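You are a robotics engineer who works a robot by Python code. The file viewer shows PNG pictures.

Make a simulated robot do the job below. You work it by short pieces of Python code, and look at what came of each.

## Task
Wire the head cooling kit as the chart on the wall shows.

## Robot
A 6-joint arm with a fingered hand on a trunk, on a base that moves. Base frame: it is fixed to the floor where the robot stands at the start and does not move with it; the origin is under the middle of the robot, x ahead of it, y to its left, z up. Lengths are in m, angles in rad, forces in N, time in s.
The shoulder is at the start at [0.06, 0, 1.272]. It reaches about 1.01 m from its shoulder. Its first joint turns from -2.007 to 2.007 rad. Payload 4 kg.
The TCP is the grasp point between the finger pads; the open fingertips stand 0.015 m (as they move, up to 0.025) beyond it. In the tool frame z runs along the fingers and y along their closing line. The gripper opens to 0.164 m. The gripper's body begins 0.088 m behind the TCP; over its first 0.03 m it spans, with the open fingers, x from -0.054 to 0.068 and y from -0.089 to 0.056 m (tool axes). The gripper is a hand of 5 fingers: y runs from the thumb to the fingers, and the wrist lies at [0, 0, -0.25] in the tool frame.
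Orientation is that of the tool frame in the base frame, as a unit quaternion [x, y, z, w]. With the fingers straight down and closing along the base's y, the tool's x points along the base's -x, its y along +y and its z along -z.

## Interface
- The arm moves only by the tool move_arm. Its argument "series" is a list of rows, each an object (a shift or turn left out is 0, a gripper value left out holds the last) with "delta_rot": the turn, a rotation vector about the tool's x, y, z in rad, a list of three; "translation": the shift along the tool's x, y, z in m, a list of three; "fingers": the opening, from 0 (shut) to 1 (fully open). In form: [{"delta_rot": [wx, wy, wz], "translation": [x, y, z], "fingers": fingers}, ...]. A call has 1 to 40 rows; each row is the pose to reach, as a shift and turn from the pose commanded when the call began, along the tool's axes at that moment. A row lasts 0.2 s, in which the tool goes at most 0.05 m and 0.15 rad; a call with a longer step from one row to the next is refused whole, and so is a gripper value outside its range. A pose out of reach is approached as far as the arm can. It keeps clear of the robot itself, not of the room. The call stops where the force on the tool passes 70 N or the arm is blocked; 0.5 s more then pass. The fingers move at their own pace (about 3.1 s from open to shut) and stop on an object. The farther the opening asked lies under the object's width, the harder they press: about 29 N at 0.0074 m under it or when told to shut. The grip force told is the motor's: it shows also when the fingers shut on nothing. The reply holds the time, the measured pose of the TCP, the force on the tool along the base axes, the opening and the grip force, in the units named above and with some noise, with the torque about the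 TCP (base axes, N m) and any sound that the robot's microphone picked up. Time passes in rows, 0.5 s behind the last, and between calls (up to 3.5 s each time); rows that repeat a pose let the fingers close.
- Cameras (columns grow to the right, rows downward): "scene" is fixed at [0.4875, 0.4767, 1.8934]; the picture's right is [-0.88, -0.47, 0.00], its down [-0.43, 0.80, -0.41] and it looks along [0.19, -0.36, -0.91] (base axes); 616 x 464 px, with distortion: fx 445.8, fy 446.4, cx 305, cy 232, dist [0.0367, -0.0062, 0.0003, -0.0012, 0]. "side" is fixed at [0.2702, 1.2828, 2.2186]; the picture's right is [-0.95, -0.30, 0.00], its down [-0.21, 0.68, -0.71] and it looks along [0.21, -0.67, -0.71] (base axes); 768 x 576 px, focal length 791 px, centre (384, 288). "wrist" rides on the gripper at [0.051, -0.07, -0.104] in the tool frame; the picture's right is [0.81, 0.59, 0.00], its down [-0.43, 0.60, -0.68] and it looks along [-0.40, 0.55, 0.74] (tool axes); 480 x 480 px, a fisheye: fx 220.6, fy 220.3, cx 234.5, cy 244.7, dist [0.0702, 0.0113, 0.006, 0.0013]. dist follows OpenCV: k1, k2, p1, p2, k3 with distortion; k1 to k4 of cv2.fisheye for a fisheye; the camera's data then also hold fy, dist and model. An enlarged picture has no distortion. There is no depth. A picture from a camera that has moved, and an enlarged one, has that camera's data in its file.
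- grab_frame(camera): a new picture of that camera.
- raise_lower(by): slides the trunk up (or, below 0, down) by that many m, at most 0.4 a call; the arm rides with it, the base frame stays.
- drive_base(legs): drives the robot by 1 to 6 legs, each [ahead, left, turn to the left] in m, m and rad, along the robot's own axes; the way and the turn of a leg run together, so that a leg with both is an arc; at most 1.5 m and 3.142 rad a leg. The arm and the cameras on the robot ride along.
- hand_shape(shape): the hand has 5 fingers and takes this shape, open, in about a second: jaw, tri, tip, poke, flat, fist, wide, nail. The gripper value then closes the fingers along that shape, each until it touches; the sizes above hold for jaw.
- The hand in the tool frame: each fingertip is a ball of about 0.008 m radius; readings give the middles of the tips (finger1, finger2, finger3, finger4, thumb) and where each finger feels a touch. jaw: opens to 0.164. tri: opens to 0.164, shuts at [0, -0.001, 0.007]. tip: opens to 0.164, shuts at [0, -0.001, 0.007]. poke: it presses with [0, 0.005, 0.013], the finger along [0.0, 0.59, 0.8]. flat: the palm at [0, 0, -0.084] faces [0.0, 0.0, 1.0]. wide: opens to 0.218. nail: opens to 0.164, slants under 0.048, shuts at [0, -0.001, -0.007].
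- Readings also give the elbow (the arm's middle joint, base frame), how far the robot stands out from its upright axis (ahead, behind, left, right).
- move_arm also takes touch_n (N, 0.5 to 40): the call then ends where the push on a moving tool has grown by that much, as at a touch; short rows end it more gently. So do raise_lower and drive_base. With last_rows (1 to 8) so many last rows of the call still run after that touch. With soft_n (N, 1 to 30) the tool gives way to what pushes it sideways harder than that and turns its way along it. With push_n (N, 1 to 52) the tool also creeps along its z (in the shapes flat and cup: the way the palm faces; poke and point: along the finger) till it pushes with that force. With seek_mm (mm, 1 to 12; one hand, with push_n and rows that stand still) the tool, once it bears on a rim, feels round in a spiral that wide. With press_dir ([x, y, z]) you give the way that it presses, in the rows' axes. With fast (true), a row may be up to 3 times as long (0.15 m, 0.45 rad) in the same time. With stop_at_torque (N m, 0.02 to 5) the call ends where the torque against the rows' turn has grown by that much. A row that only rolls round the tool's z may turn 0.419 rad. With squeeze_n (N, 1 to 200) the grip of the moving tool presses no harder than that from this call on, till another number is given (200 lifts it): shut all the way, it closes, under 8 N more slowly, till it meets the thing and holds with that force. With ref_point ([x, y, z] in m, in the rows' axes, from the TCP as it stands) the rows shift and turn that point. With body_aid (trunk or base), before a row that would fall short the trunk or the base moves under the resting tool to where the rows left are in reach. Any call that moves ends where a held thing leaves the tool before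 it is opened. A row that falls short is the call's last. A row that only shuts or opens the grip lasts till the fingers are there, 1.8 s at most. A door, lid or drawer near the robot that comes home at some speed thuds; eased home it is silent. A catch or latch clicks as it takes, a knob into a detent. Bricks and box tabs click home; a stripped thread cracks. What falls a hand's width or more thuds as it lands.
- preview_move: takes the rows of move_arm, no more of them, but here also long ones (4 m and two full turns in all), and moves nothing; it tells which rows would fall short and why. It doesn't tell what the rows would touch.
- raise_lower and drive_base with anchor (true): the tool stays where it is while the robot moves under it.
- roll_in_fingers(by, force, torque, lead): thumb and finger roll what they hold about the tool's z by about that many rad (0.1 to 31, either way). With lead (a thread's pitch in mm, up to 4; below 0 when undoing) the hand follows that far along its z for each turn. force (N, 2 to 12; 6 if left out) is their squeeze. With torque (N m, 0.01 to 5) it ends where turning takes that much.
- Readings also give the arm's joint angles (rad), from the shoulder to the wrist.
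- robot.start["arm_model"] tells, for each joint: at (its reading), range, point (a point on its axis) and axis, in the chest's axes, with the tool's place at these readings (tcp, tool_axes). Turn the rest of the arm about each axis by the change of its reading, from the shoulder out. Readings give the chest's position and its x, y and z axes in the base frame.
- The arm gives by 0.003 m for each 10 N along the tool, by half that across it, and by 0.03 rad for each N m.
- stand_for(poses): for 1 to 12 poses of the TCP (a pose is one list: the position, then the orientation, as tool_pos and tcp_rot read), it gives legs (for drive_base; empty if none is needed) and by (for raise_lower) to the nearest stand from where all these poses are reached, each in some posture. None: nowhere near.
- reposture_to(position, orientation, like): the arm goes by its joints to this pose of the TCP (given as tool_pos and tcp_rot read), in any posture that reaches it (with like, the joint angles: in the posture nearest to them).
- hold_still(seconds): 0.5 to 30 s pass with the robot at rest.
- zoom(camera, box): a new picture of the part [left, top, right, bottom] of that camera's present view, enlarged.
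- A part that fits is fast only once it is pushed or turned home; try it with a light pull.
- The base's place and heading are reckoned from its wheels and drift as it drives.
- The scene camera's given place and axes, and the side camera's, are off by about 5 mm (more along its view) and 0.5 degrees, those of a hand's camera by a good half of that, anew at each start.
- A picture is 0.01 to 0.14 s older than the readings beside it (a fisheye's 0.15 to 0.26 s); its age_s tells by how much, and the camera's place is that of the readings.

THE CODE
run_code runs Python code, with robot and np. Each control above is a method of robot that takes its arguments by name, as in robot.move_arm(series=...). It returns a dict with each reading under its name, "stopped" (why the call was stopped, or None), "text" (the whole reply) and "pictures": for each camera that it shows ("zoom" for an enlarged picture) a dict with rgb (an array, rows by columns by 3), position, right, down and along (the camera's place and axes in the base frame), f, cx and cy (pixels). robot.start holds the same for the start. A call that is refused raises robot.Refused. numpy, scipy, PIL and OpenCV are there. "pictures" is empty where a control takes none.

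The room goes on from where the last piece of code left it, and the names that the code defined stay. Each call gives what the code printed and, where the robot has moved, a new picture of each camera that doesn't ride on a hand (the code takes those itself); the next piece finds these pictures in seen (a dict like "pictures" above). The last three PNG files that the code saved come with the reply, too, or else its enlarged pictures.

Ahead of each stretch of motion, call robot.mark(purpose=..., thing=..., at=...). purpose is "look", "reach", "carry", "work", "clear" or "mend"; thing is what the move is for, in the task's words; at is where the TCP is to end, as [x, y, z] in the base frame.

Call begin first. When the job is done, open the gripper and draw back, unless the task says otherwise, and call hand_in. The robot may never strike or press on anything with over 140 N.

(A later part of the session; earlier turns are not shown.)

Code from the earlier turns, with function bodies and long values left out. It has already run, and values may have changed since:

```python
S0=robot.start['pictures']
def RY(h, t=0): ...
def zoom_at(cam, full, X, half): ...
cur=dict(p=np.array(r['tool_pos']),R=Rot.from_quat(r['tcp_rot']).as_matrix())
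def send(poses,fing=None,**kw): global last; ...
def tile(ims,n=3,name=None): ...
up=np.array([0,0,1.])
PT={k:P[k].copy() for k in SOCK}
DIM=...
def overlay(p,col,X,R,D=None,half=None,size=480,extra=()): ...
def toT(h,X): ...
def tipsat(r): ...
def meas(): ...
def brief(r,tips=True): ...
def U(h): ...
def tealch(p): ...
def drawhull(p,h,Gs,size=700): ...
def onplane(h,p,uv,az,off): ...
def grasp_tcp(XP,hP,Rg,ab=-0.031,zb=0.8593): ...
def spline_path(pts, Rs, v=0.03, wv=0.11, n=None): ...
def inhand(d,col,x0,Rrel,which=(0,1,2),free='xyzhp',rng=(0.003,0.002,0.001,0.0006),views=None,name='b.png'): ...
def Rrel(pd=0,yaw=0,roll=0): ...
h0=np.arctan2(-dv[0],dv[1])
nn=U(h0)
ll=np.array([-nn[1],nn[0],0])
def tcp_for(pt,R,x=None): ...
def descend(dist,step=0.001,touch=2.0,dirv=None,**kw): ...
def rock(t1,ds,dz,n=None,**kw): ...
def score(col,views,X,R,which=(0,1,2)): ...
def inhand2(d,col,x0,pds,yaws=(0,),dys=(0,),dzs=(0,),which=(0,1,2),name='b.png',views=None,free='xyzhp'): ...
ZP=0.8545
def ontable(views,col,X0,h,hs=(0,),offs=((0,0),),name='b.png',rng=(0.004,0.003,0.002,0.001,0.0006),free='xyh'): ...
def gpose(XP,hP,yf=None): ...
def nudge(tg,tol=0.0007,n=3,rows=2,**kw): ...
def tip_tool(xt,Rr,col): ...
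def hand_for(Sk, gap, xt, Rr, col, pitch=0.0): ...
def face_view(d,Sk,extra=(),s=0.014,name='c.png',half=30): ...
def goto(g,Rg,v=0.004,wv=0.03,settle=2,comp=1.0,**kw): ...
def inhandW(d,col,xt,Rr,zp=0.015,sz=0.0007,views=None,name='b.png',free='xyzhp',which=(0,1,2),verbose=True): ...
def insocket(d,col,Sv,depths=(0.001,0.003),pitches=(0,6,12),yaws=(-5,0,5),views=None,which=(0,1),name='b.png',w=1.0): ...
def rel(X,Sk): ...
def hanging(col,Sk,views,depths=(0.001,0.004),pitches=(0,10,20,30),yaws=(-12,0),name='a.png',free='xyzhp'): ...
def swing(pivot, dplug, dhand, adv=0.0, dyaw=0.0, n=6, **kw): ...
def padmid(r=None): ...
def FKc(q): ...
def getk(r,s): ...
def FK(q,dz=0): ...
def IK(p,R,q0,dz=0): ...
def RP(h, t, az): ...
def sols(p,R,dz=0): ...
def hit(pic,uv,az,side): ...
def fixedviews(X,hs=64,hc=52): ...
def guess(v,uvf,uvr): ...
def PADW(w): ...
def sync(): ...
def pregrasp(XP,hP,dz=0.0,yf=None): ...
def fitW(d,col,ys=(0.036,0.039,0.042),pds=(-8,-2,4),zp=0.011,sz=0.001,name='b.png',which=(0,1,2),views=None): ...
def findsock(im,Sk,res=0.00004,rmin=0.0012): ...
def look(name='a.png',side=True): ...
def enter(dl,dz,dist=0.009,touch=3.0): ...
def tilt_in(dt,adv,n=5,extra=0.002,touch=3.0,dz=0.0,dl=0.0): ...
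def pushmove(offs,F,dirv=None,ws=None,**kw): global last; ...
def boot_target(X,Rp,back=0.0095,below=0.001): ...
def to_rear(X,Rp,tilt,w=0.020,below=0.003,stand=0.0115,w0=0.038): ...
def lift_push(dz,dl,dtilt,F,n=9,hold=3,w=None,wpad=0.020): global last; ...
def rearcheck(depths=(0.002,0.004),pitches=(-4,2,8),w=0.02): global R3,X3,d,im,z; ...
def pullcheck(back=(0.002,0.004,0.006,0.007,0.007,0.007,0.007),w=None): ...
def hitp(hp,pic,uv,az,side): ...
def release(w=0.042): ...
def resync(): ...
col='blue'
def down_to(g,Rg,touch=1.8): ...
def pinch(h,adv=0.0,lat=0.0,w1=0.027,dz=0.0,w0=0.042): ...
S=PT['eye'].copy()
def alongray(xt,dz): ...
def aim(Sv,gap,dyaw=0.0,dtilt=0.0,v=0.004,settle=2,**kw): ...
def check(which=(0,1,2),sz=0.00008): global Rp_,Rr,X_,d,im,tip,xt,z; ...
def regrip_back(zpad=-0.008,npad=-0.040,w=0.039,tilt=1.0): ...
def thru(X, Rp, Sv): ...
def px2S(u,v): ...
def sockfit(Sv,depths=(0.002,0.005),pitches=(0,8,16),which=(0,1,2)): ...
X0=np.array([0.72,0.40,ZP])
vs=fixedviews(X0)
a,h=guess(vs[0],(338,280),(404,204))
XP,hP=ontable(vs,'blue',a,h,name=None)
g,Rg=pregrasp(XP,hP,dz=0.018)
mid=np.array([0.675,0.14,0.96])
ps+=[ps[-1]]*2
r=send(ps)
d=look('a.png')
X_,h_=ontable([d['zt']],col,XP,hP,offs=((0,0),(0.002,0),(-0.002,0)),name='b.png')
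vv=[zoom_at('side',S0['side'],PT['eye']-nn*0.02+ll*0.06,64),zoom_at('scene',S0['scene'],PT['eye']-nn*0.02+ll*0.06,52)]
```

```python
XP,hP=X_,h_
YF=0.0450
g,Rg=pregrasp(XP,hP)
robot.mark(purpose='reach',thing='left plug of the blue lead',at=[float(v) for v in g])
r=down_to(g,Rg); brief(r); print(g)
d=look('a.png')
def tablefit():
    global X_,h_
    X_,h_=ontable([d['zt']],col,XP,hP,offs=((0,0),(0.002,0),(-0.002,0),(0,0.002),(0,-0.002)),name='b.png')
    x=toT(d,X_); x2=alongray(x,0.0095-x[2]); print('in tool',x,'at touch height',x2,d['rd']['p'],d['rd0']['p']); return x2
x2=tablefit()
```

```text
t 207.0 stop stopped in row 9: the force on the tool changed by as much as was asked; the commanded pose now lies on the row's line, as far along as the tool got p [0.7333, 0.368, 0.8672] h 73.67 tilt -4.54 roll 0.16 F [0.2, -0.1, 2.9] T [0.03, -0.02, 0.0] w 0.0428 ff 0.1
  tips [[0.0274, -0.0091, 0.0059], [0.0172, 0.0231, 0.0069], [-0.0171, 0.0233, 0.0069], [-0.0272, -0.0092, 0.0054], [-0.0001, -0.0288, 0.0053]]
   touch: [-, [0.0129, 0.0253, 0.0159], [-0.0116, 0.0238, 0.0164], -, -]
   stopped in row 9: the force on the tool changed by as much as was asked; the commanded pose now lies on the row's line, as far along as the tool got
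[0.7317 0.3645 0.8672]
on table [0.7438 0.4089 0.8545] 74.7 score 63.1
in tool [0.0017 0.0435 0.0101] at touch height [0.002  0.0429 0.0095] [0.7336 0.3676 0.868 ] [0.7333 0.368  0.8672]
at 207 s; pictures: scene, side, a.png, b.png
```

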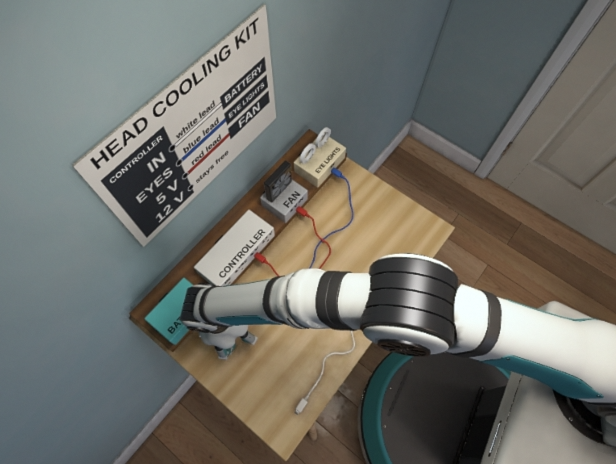

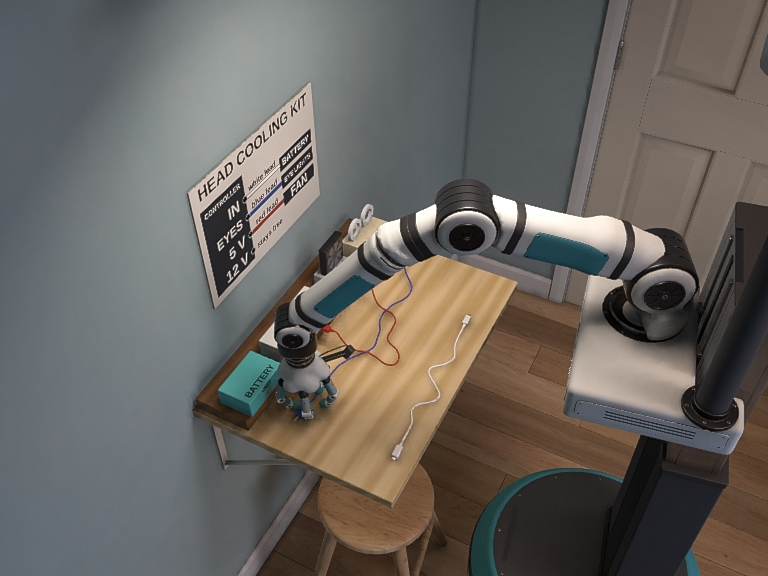

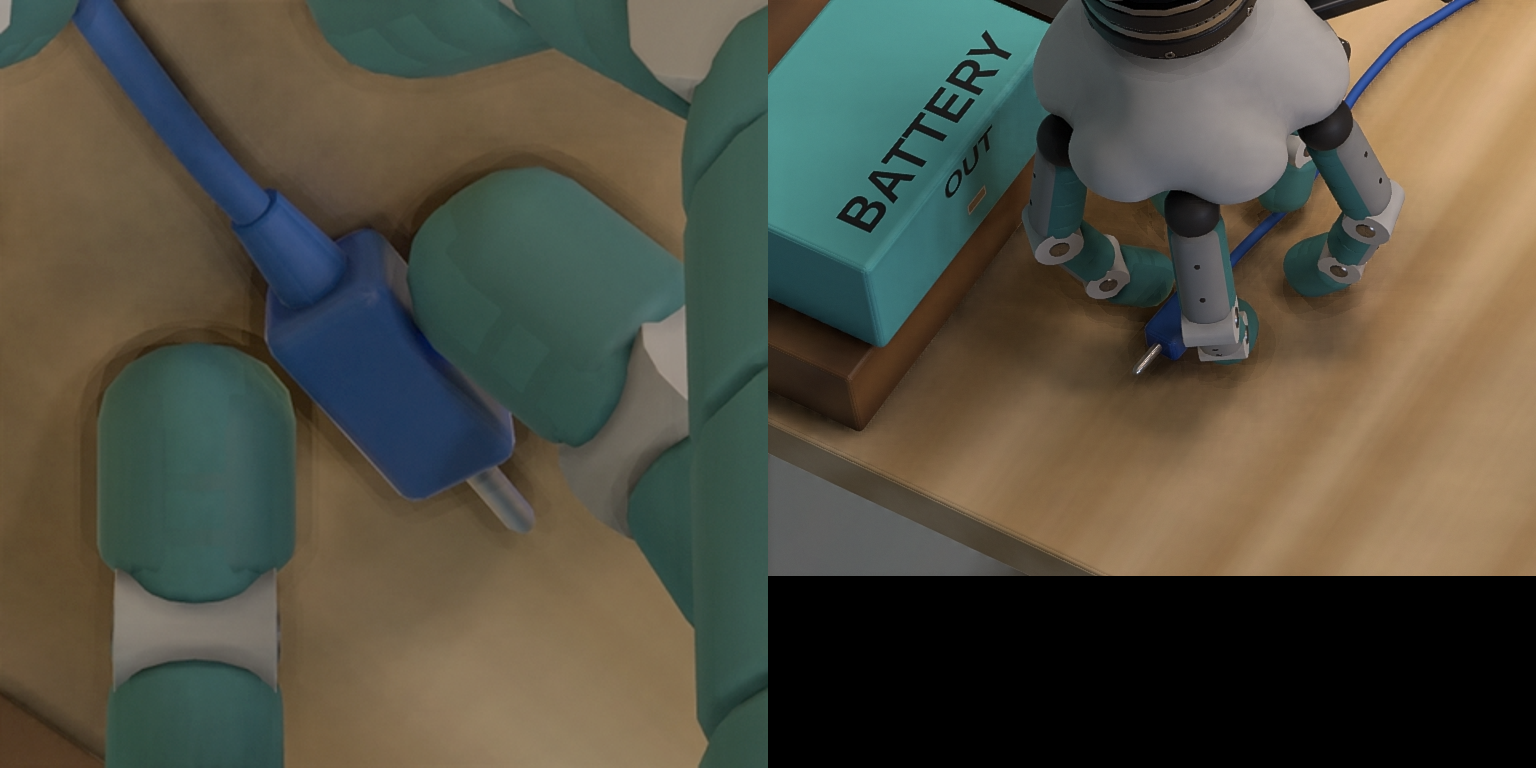

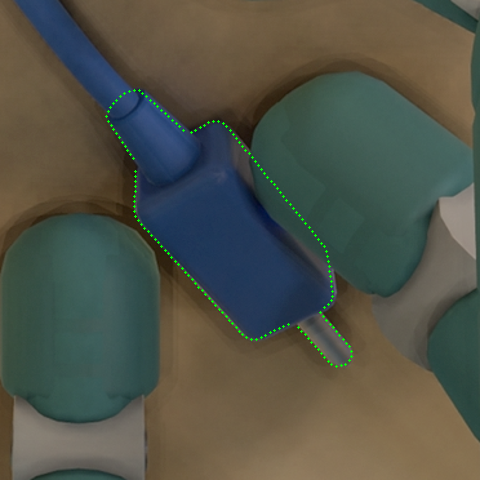

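```python
robot.mark(purpose='reach',thing='left plug of the blue lead',at=[float(v) for v in meas()[0]-U(hP)*0.002])
r=pinch(hP,adv=-0.0018,lat=0.0012,dz=0.0); brief(r)
d=look('a.png')
X_,h_=ontable([d['zt']],col,X_,h_,offs=((0,0),(-0.0015,-0.005),(0.001,0.004)),name=None); print('in tool',toT(d,X_))
xt,Rr,X_,Rp_=inhand2(d,col,toT(d,X_),pds=(-4.5,-8),which=(0,1,2))
```

```text
t 209.3 stop None p [0.733, 0.3662, 0.8681] h 73.66 tilt -4.65 roll 0.14 F [0.3, -0.6, 1.5] T [0.03, -0.01, 0.02] w 0.0256 ff 0.0
  tips [[0.0192, -0.0068, 0.0065], [0.0136, 0.0178, 0.0074], [-0.0134, 0.0185, 0.0075], [-0.0189, -0.0056, 0.0062], [0.0003, -0.0219, 0.0072]]
   mean force: [0.08, 0.1, 0.27]
   touch: [-, [0.0077, 0.0176, 0.0093], [-0.0078, 0.0195, 0.0122], -, -]
on table [0.7457 0.4026 0.8545] 72.0 score 53.2
in tool [-0.0008  0.0387  0.0112]
 score 77.0 in tool [-0.0002  0.0389  0.0099] yaw -0.4 pitch down -8.0 | world [0.7453 0.403  0.8558] [73.4  3.5  0.1]
 score 77.1 in tool [-0.0002  0.0389  0.0099] yaw -0.4 pitch down -8.0 | world [0.7453 0.4031 0.8558] [73.3  3.5  0.1]
at 209 s; pictures: scene, side, a.png, b.png
```

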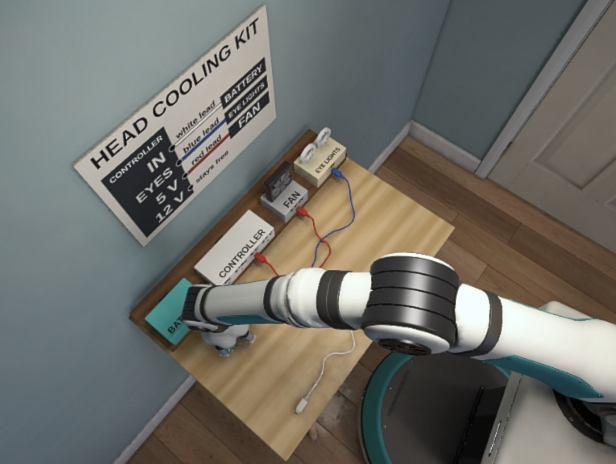

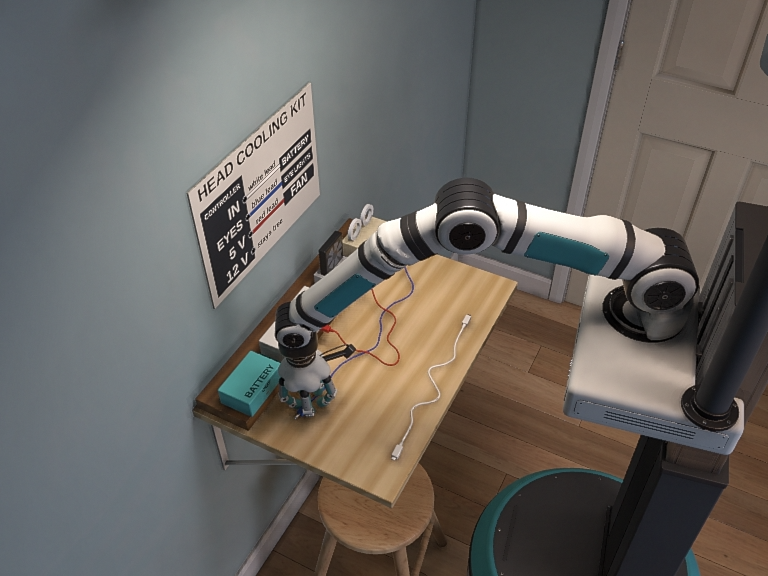

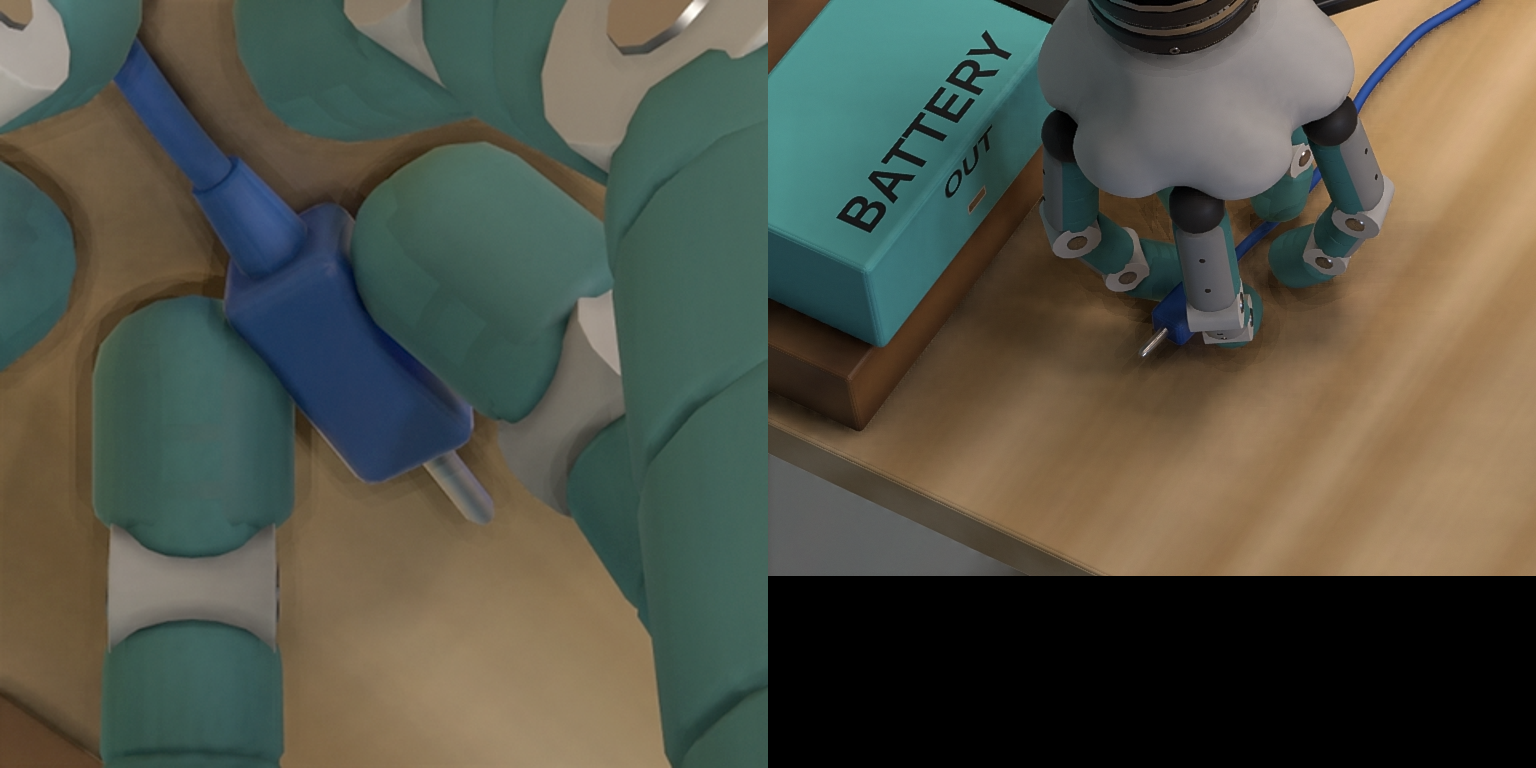

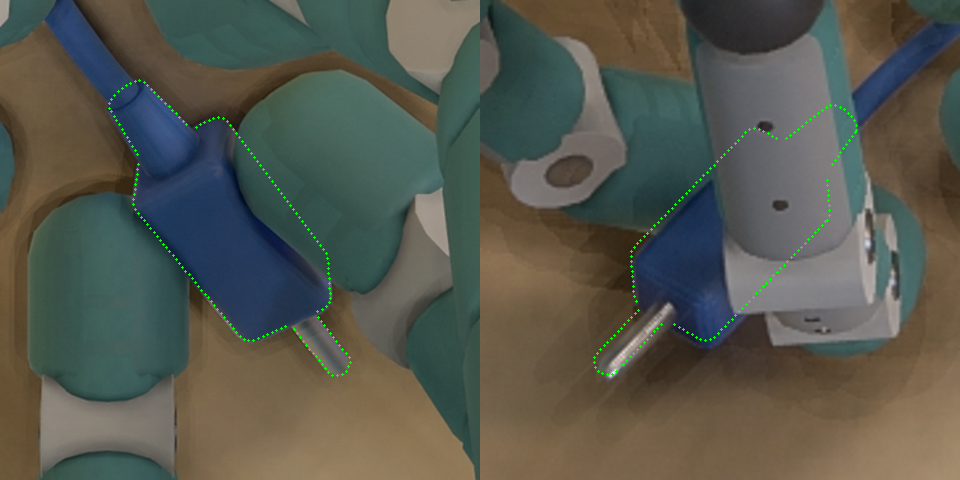

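```python
S=PT['EYES'].copy()
xt=xt+[0,-0.001,-0.0005]
g,Rg=hand_for(S,0.005,xt,Rr,col,pitch=np.radians(5.5))
print(g, np.degrees(np.arcsin(Rg[2,1])))
resync(); c0=cur['p'].copy()
robot.mark(purpose='carry',thing='blue plug to the controller EYES socket',at=[float(v) for v in g])
pts=[c0+up*0.022-nn*0.004-U(hP)*0.003, S-nn*0.088+ll*0.06+up*0.018, g-nn*0.018+ll*0.007+up*0.002, g]
Rs=[cur['R'],RY(np.radians(32),np.radians(-3.5)),RY(h0+np.radians(4),np.radians(-2.6)),Rg]
ps=spline_path(pts,Rs,v=0.018,wv=0.1); ps+=[ps[-1]]*2; print(len(ps))
r=send(ps); brief(r)
d=look('a.png')
xt,Rr,X_,Rp_=fitW(d,col,ys=(0.036,0.039),pds=(-8,-4),zp=0.0122,sz=0.0001)
tip=X_+Rp_[:,0]*DIM[col]['pin']
z,im=face_view(d,S,extra=[tip]); Sv=findsock(im,S); print('camera-readings',rel(d['rd']['p'],d['rd0']['p']))
```

```text
[0.7295 0.2484 0.9052] -2.4536571316579683
19
t 213.4 stop None p [0.728, 0.2481, 0.9035] h -9.33 tilt -2.3 roll 0.3 F [-0.3, 0.4, -0.6] T [0.0, 0.01, 0.01] w 0.0272 ff 0.0
  tips [[0.0204, -0.0067, 0.0062], [0.0128, 0.0184, 0.0072], [-0.0127, 0.0173, 0.0073], [-0.0202, -0.0063, 0.0069], [0.0003, -0.0219, 0.0072]]
   mean force: [0.5, -0.56, 0.11]
   touch: [-, [0.0063, 0.0168, 0.0079], [-0.0066, 0.0169, 0.0077], -, -]
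 score 55.9 in tool [0.0003 0.037  0.0073] yaw -0.8 pitch down -6.1 | world hpr [-10.2   3.7   0.3] tip [-0.0063 -0.0006 -0.0001]
 score 58.1 in tool [-0.0006  0.0386  0.0092] yaw 0.1 pitch down -8.3 | world hpr [-9.3  5.9  0.2] tip [-0.0048 -0.0012 -0.0015]
 score 58.4 in tool [-0.0006  0.0387  0.0091] yaw 0.2 pitch down -8.5 | world hpr [-9.3  6.2  0.2] tip [-0.0047 -0.0012 -0.0013]
socket seen at [-0.     -0.0013 -0.0016] size 0.0068 0.0065
camera-readings [ 0.0009 -0.0008 -0.0001]
at 216 s; pictures: scene, side, a.png, b.png, c.png
```

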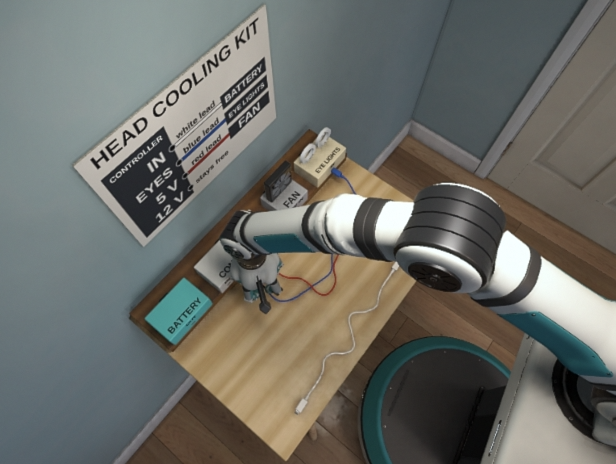

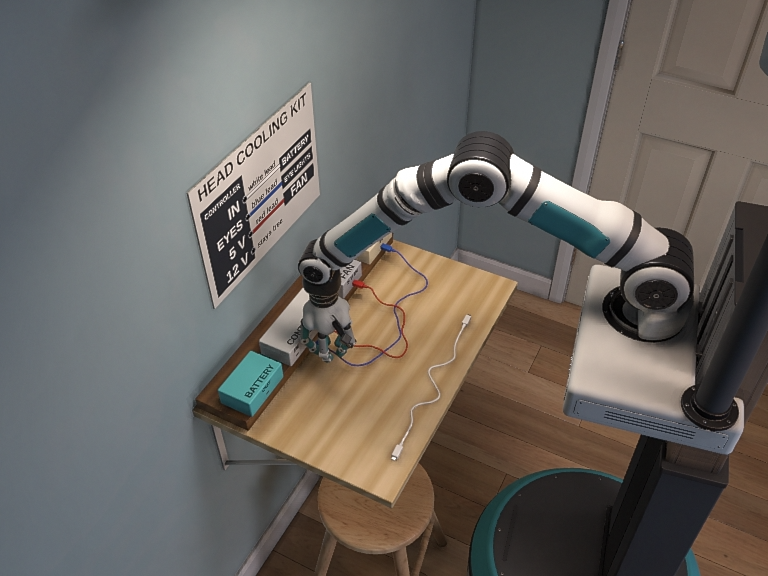

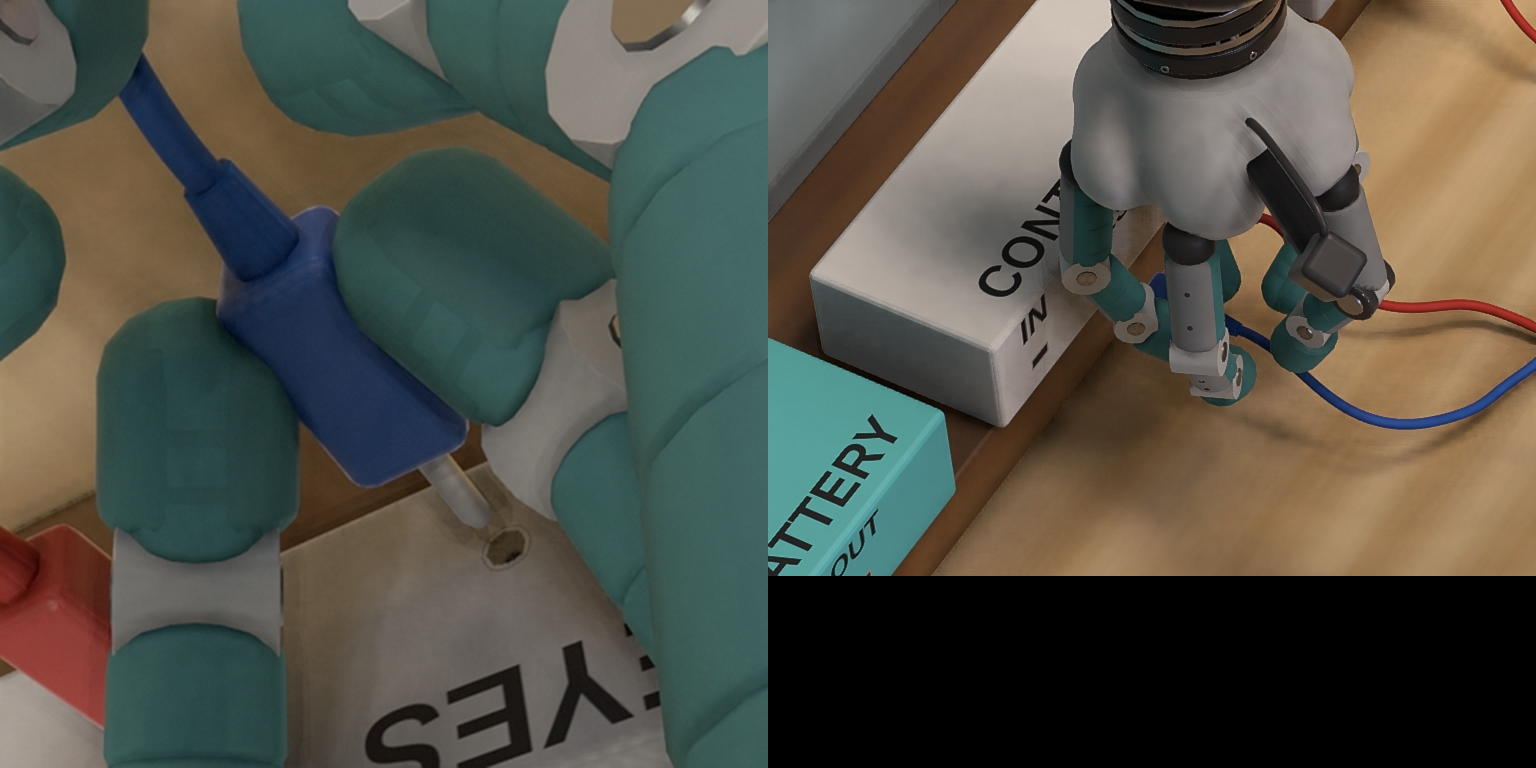

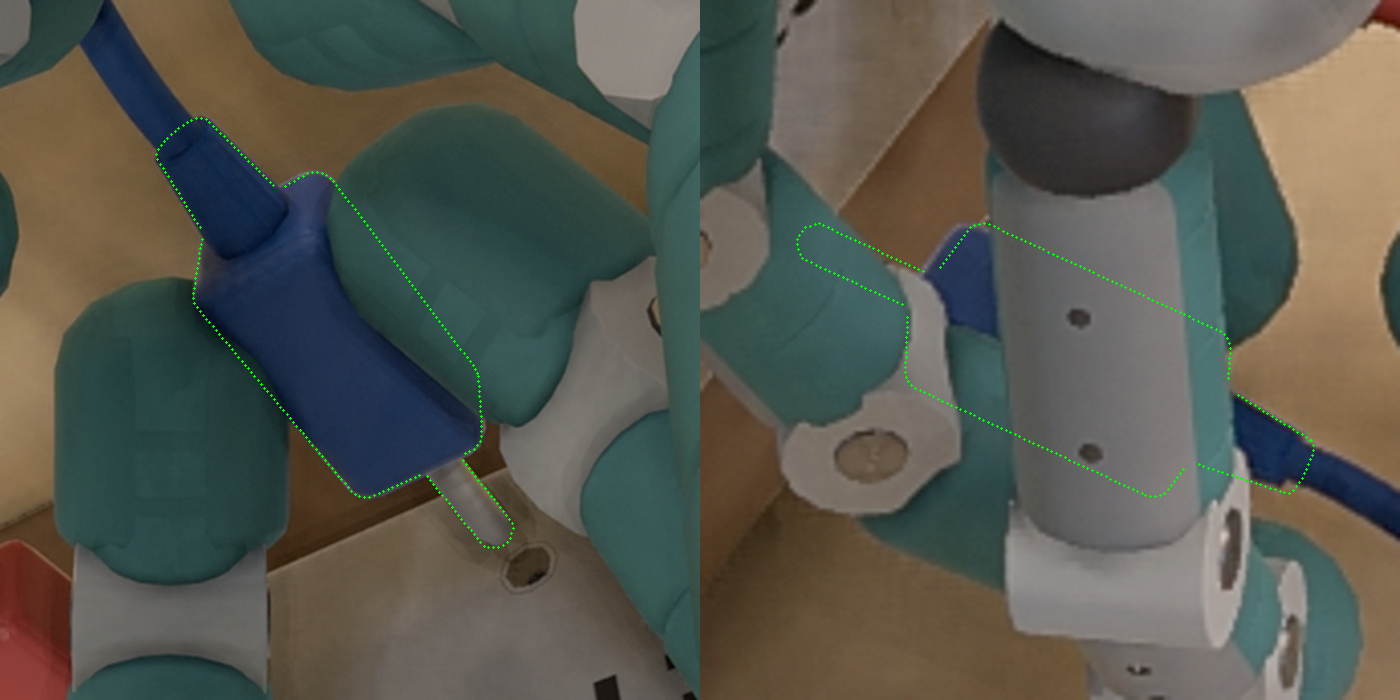

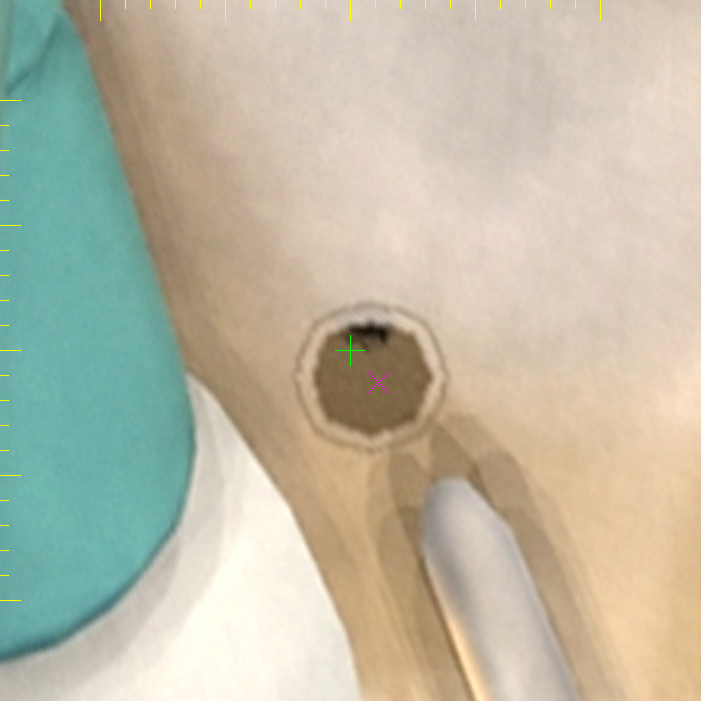

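```python
robot.mark(purpose='work',thing='blue plug into the controller EYES socket',at=[float(v) for v in meas()[0]+nn*0.008])
r=enter(0.0010,0.0009,dist=0.015,touch=2.8); brief(r)
check()
```

```text
advanced [0.0097 0.0011 0.0018]
t 219.4 stop stopped in row 13: the force on the tool changed by as much as was asked; the commanded pose now lies on the row's line, as far along as the tool got p [0.7377, 0.2475, 0.9053] h -9.33 tilt -2.3 roll 0.3 F [-2.6, 0.0, 0.1] T [0.03, 0.03, 0.01] w 0.0272 ff 0.0
  tips [[0.0204, -0.0067, 0.0062], [0.013, 0.0167, 0.0067], [-0.0127, 0.0167, 0.0058], [-0.0202, -0.0063, 0.0069], [0.0003, -0.0219, 0.0072]]
   touch: [-, [0.0072, 0.0155, 0.0064], [-0.0065, 0.0167, 0.0056], -, -]
   stopped in row 13: the force on the tool changed by as much as was asked; the commanded pose now lies on the row's line, as far along as the tool got
 in tool [-0.0009  0.0374  0.0089] yaw -0.9 pitch down -9.5 | world hpr [-10.3   7.1   0.4] score 54.5
tip [0.002  0.     0.0007] camera-readings [-0.0008 -0.0002 -0.0003]
at 219 s; pictures: scene, side, a.png, b.png, c.png
```

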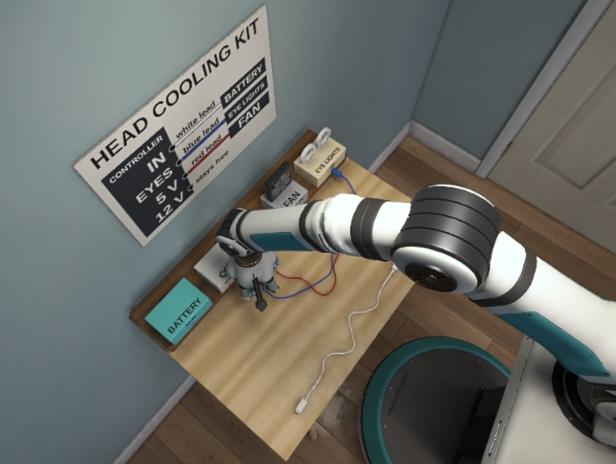

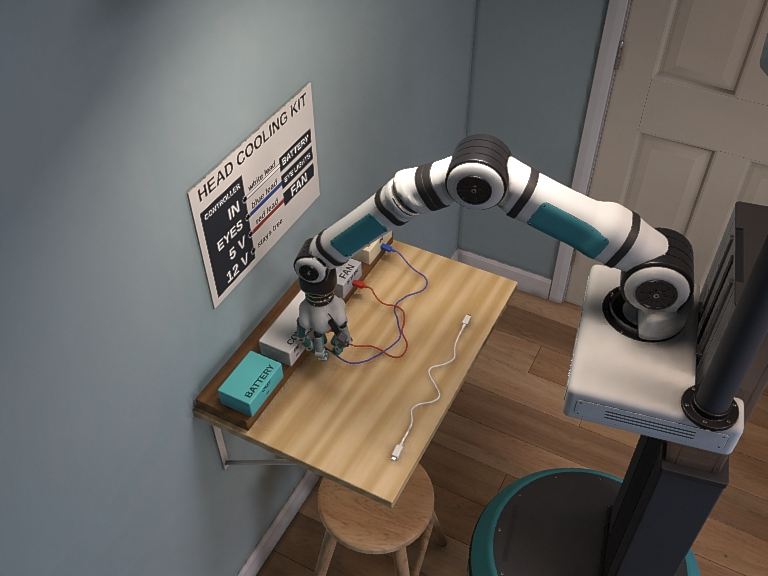

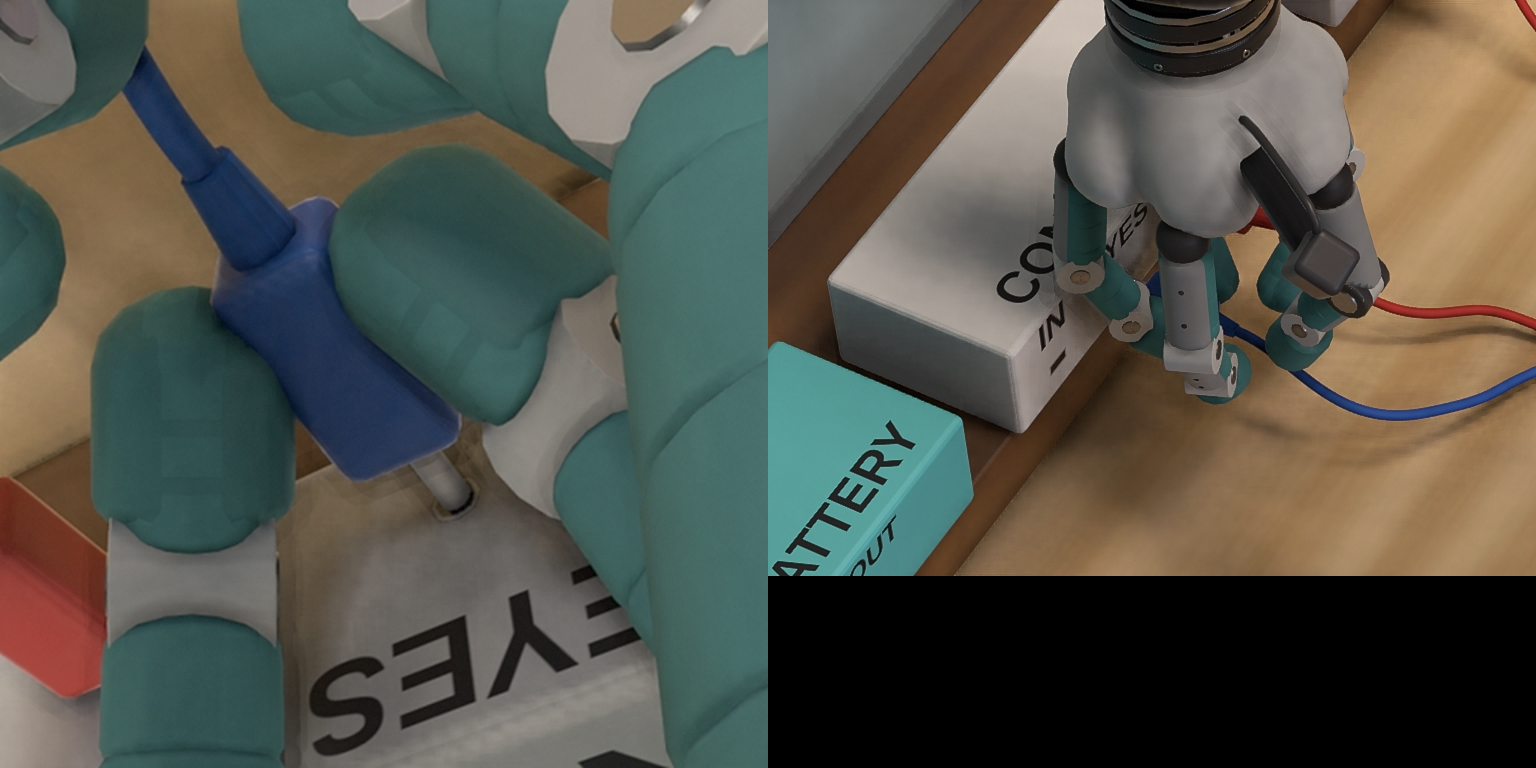

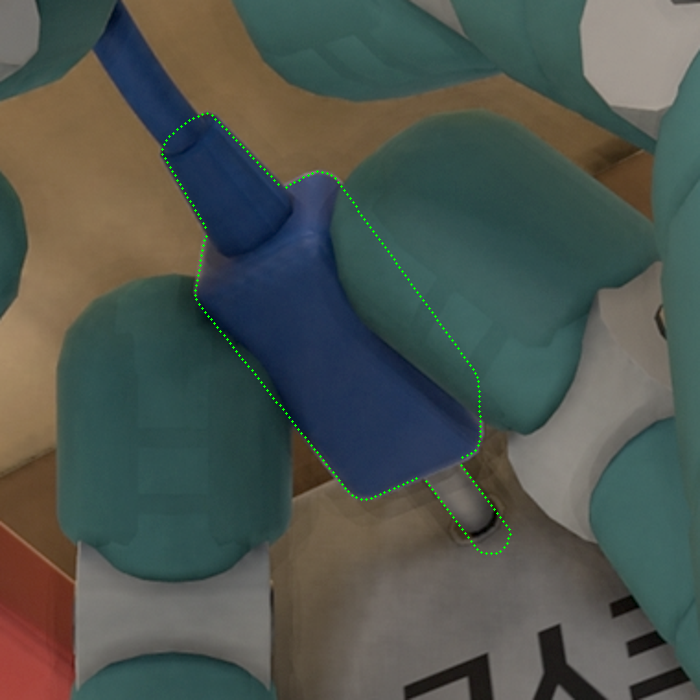

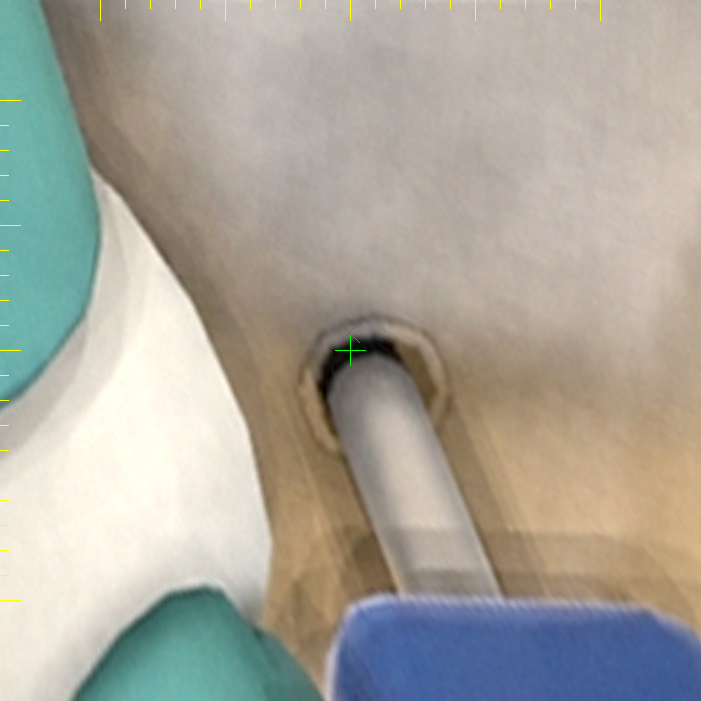

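```python
Sv=px2S(375,390); xt=alongray(xt,0.0015)
robot.mark(purpose='reach',thing='rear face of the blue plug in the EYES socket',at=[float(v) for v in meas()[0]-nn*0.015-up*0.01])
r=regrip_back(zpad=-0.010,npad=-0.039,tilt=2.0); brief(r)
d=look('a.png'); z,im=face_view(d,S)
```

```text
shift [-0.0125 -0.0009 -0.0141]
t 221.5 stop None p [0.7246, 0.2482, 0.8904] h -10.38 tilt 1.82 roll -0.32 F [0.0, 0.1, 0.4] T [0.02, 0.01, -0.01] w 0.0382 ff 0.1
  tips [[0.0263, -0.0094, 0.0058], [0.0152, 0.0216, 0.0071], [-0.0153, 0.0215, 0.0065], [-0.0258, -0.0077, 0.007], [0.0005, -0.0268, 0.0066]]
at 221 s; pictures: scene, side, a.png, c.png
```

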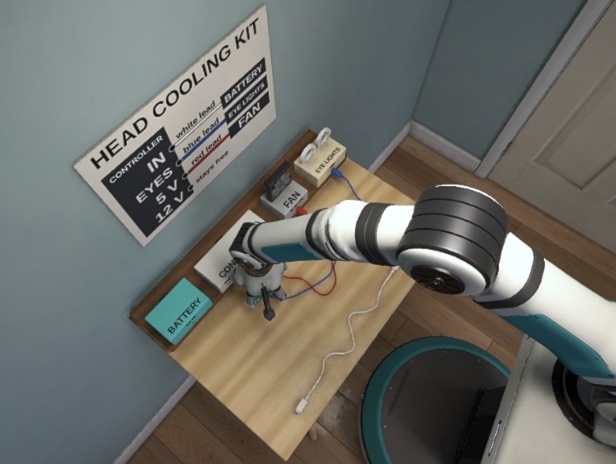

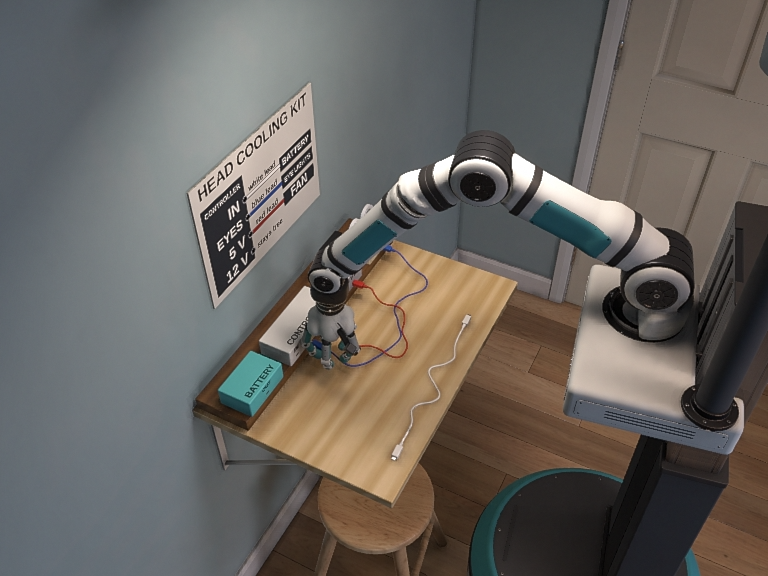

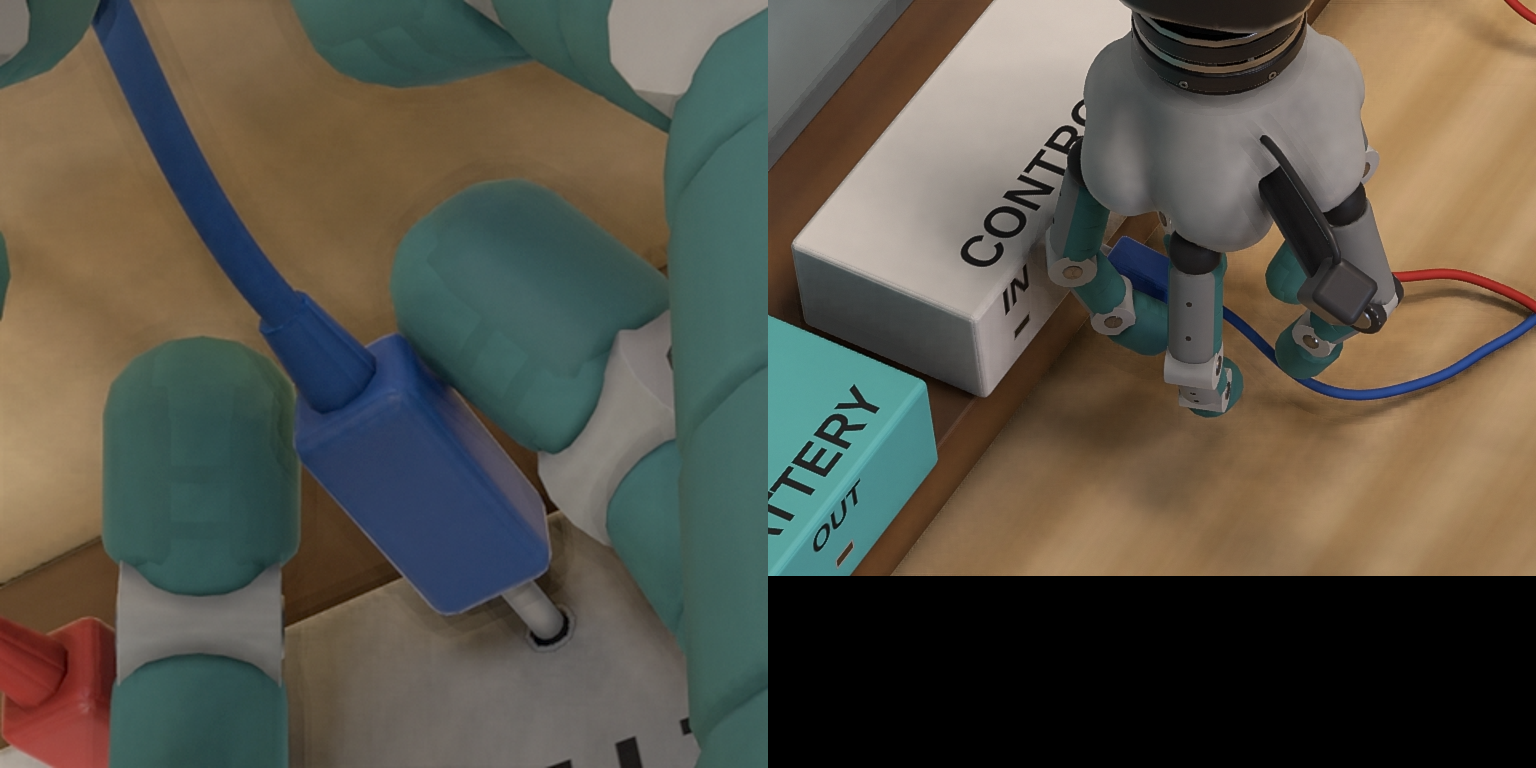

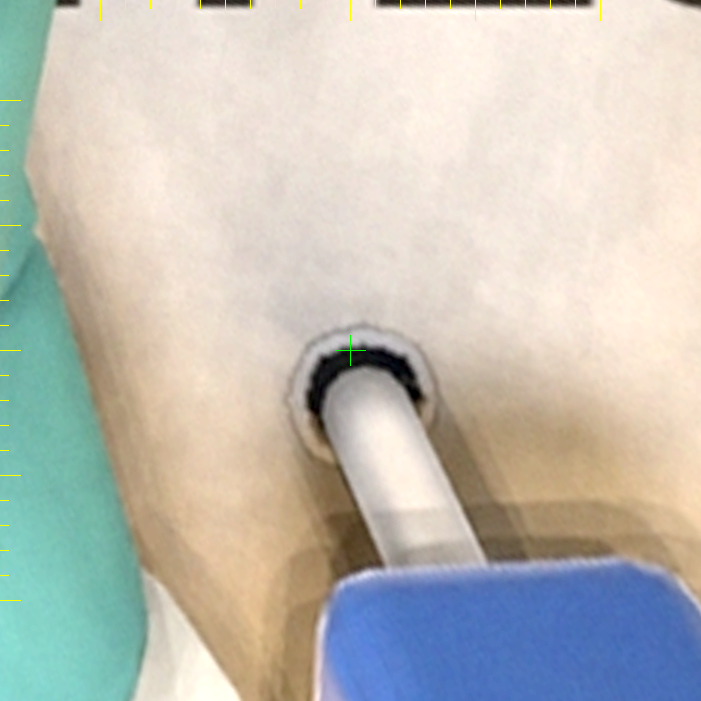

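```python
Sv=px2S(364,398); X3,R3=sockfit(Sv-up*0.0003,depths=(0.002,0.004),pitches=(4,10,16))
```

```text
score 60.7 gap to face 0.0131 l,z 0.0005 -0.0008 yaw -1.9 pitch 3.9 in tool [ 0.0014  0.0485 -0.0014]
 score 60.7 gap to face 0.013 l,z 0.0005 -0.0008 yaw -1.8 pitch 3.9 in tool [ 0.0014  0.0486 -0.0014]
 score 60.7 gap to face 0.013 l,z 0.0005 -0.0009 yaw -1.7 pitch 4.2 in tool [ 0.0014  0.0487 -0.0014]
tip [0.001  0.     0.0001] rear [-0.0401  0.0013 -0.0029] pads [-0.0398 -0.0009 -0.0099]
at 221 s; pictures: b.png
```

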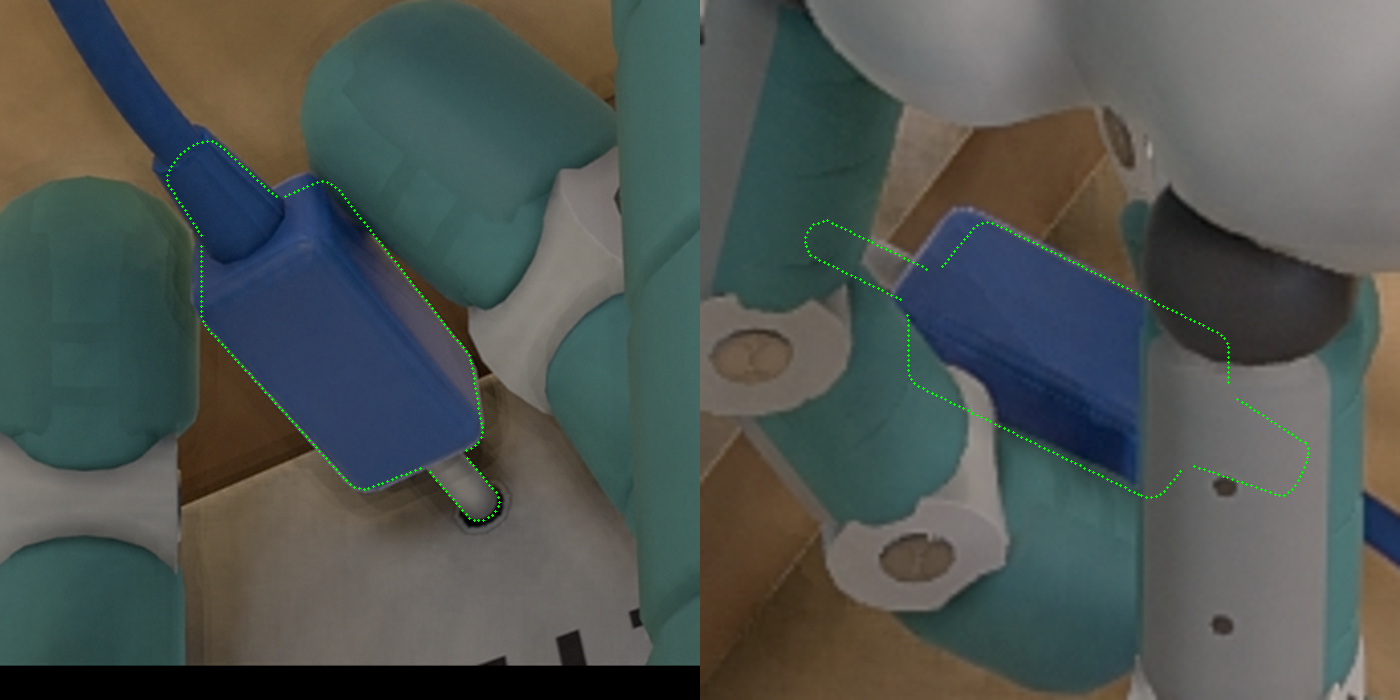

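```python
def hangfit(Sv,pitches=(6,11,16,22),yaws=(-3,3),depths=(0.003,),free='xyzhp'):
    X,Rp=hanging(col,Sv,[d['zt']],depths=depths,pitches=pitches,yaws=yaws,name=None,free=free)
    tile([overlay(v,col,X,Rp,size=700) for v in (d['zt'],d['zs'])],3,'b.png')
    return thru(X,Rp,Sv-up*0.0003),Rp
X3,R3=hangfit(Sv)
```

```text
score [np.float64(64.3), np.float64(64.0), np.float64(64.0)] yaw,pitch,roll [ 1.   9.6 -1.3] face [-0.0147  0.0016  0.001 ] tip [-0.0009  0.0018  0.0033] rear [-0.0415  0.0011 -0.0036]
slid 0.0052 tip [0.003  0.0001 0.0005] rear [-0.0376 -0.0005 -0.0064] pads [-0.0395 -0.0008 -0.0101]
at 221 s; pictures: b.png
```

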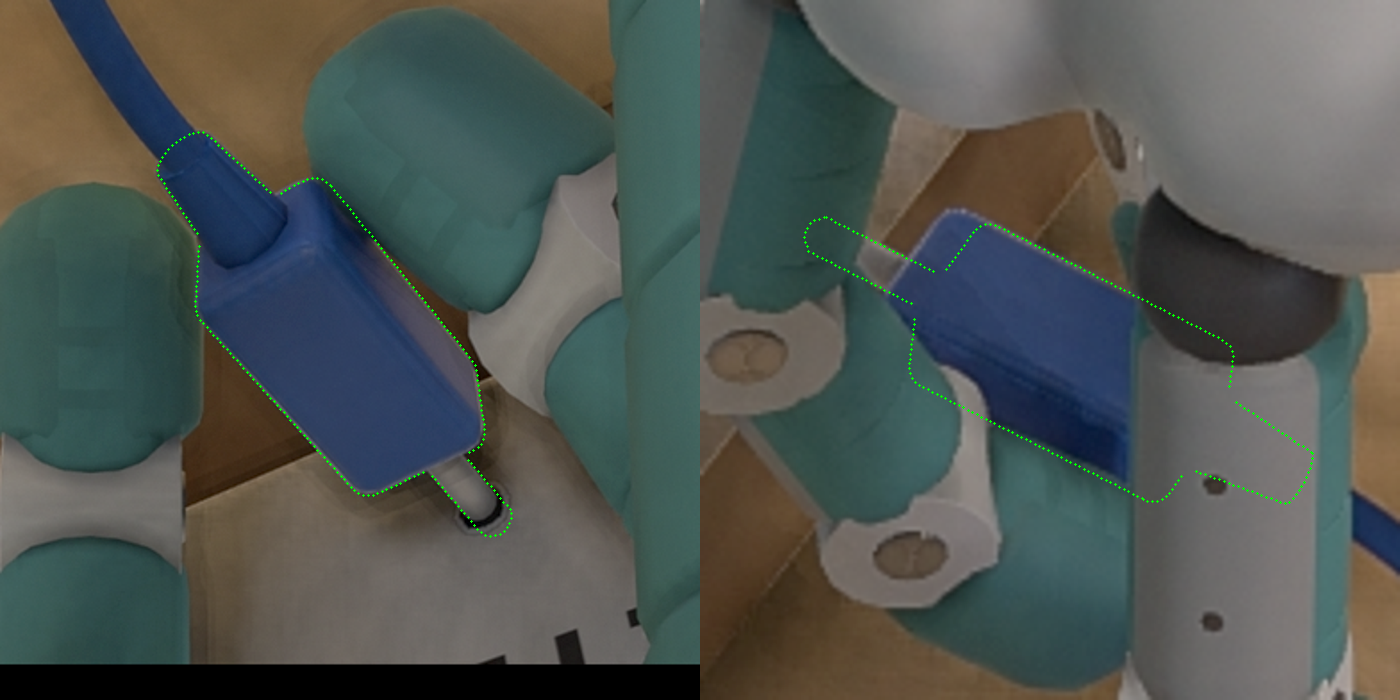

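```python
r=to_rear(X3,R3,2.0,w=0.0175,below=0.002,stand=0.0125,w0=0.039); brief(r)
d=look('a.png'); z,im=face_view(d,S)
X3,R3=hanging(col,Sv,[d['zt']],depths=(0.003,),pitches=(5,10,15),yaws=(0,),name='b.png')
```

```text
shift [-0.0023  0.0004  0.0019]
moved [0.0019 0.0014 0.0015]
t 224.4 stop stopped in row 12: the force on the tool changed by as much as was asked; the commanded pose now lies on the row's line, as far along as the tool got p [0.7267, 0.2492, 0.8919] h -9.98 tilt 2.04 roll -0.07 F [0.5, 1.1, 0.3] T [0.01, -0.04, -0.02] w 0.0158 ff 0.1
  tips [[0.0152, -0.0057, 0.006], [0.0093, 0.0143, 0.0067], [-0.0106, 0.0133, 0.0075], [-0.0157, -0.0053, 0.0056], [-0.0002, -0.0156, 0.0062]]
   touch: [-, [0.0076, 0.0199, 0.0042], -, -, -]
   stopped in row 12: the force on the tool changed by as much as was asked; the commanded pose now lies on the row's line, as far along as the tool got
score [np.float64(37.0), np.float64(34.2), np.float64(33.8)] yaw,pitch,roll [-1.1 12.   0.3] face [-0.0117  0.0012 -0.0005] tip [0.002  0.001  0.0024] rear [-0.0383  0.0017 -0.0062]
at 224 s; pictures: scene, side, a.png, c.png, b.png
```

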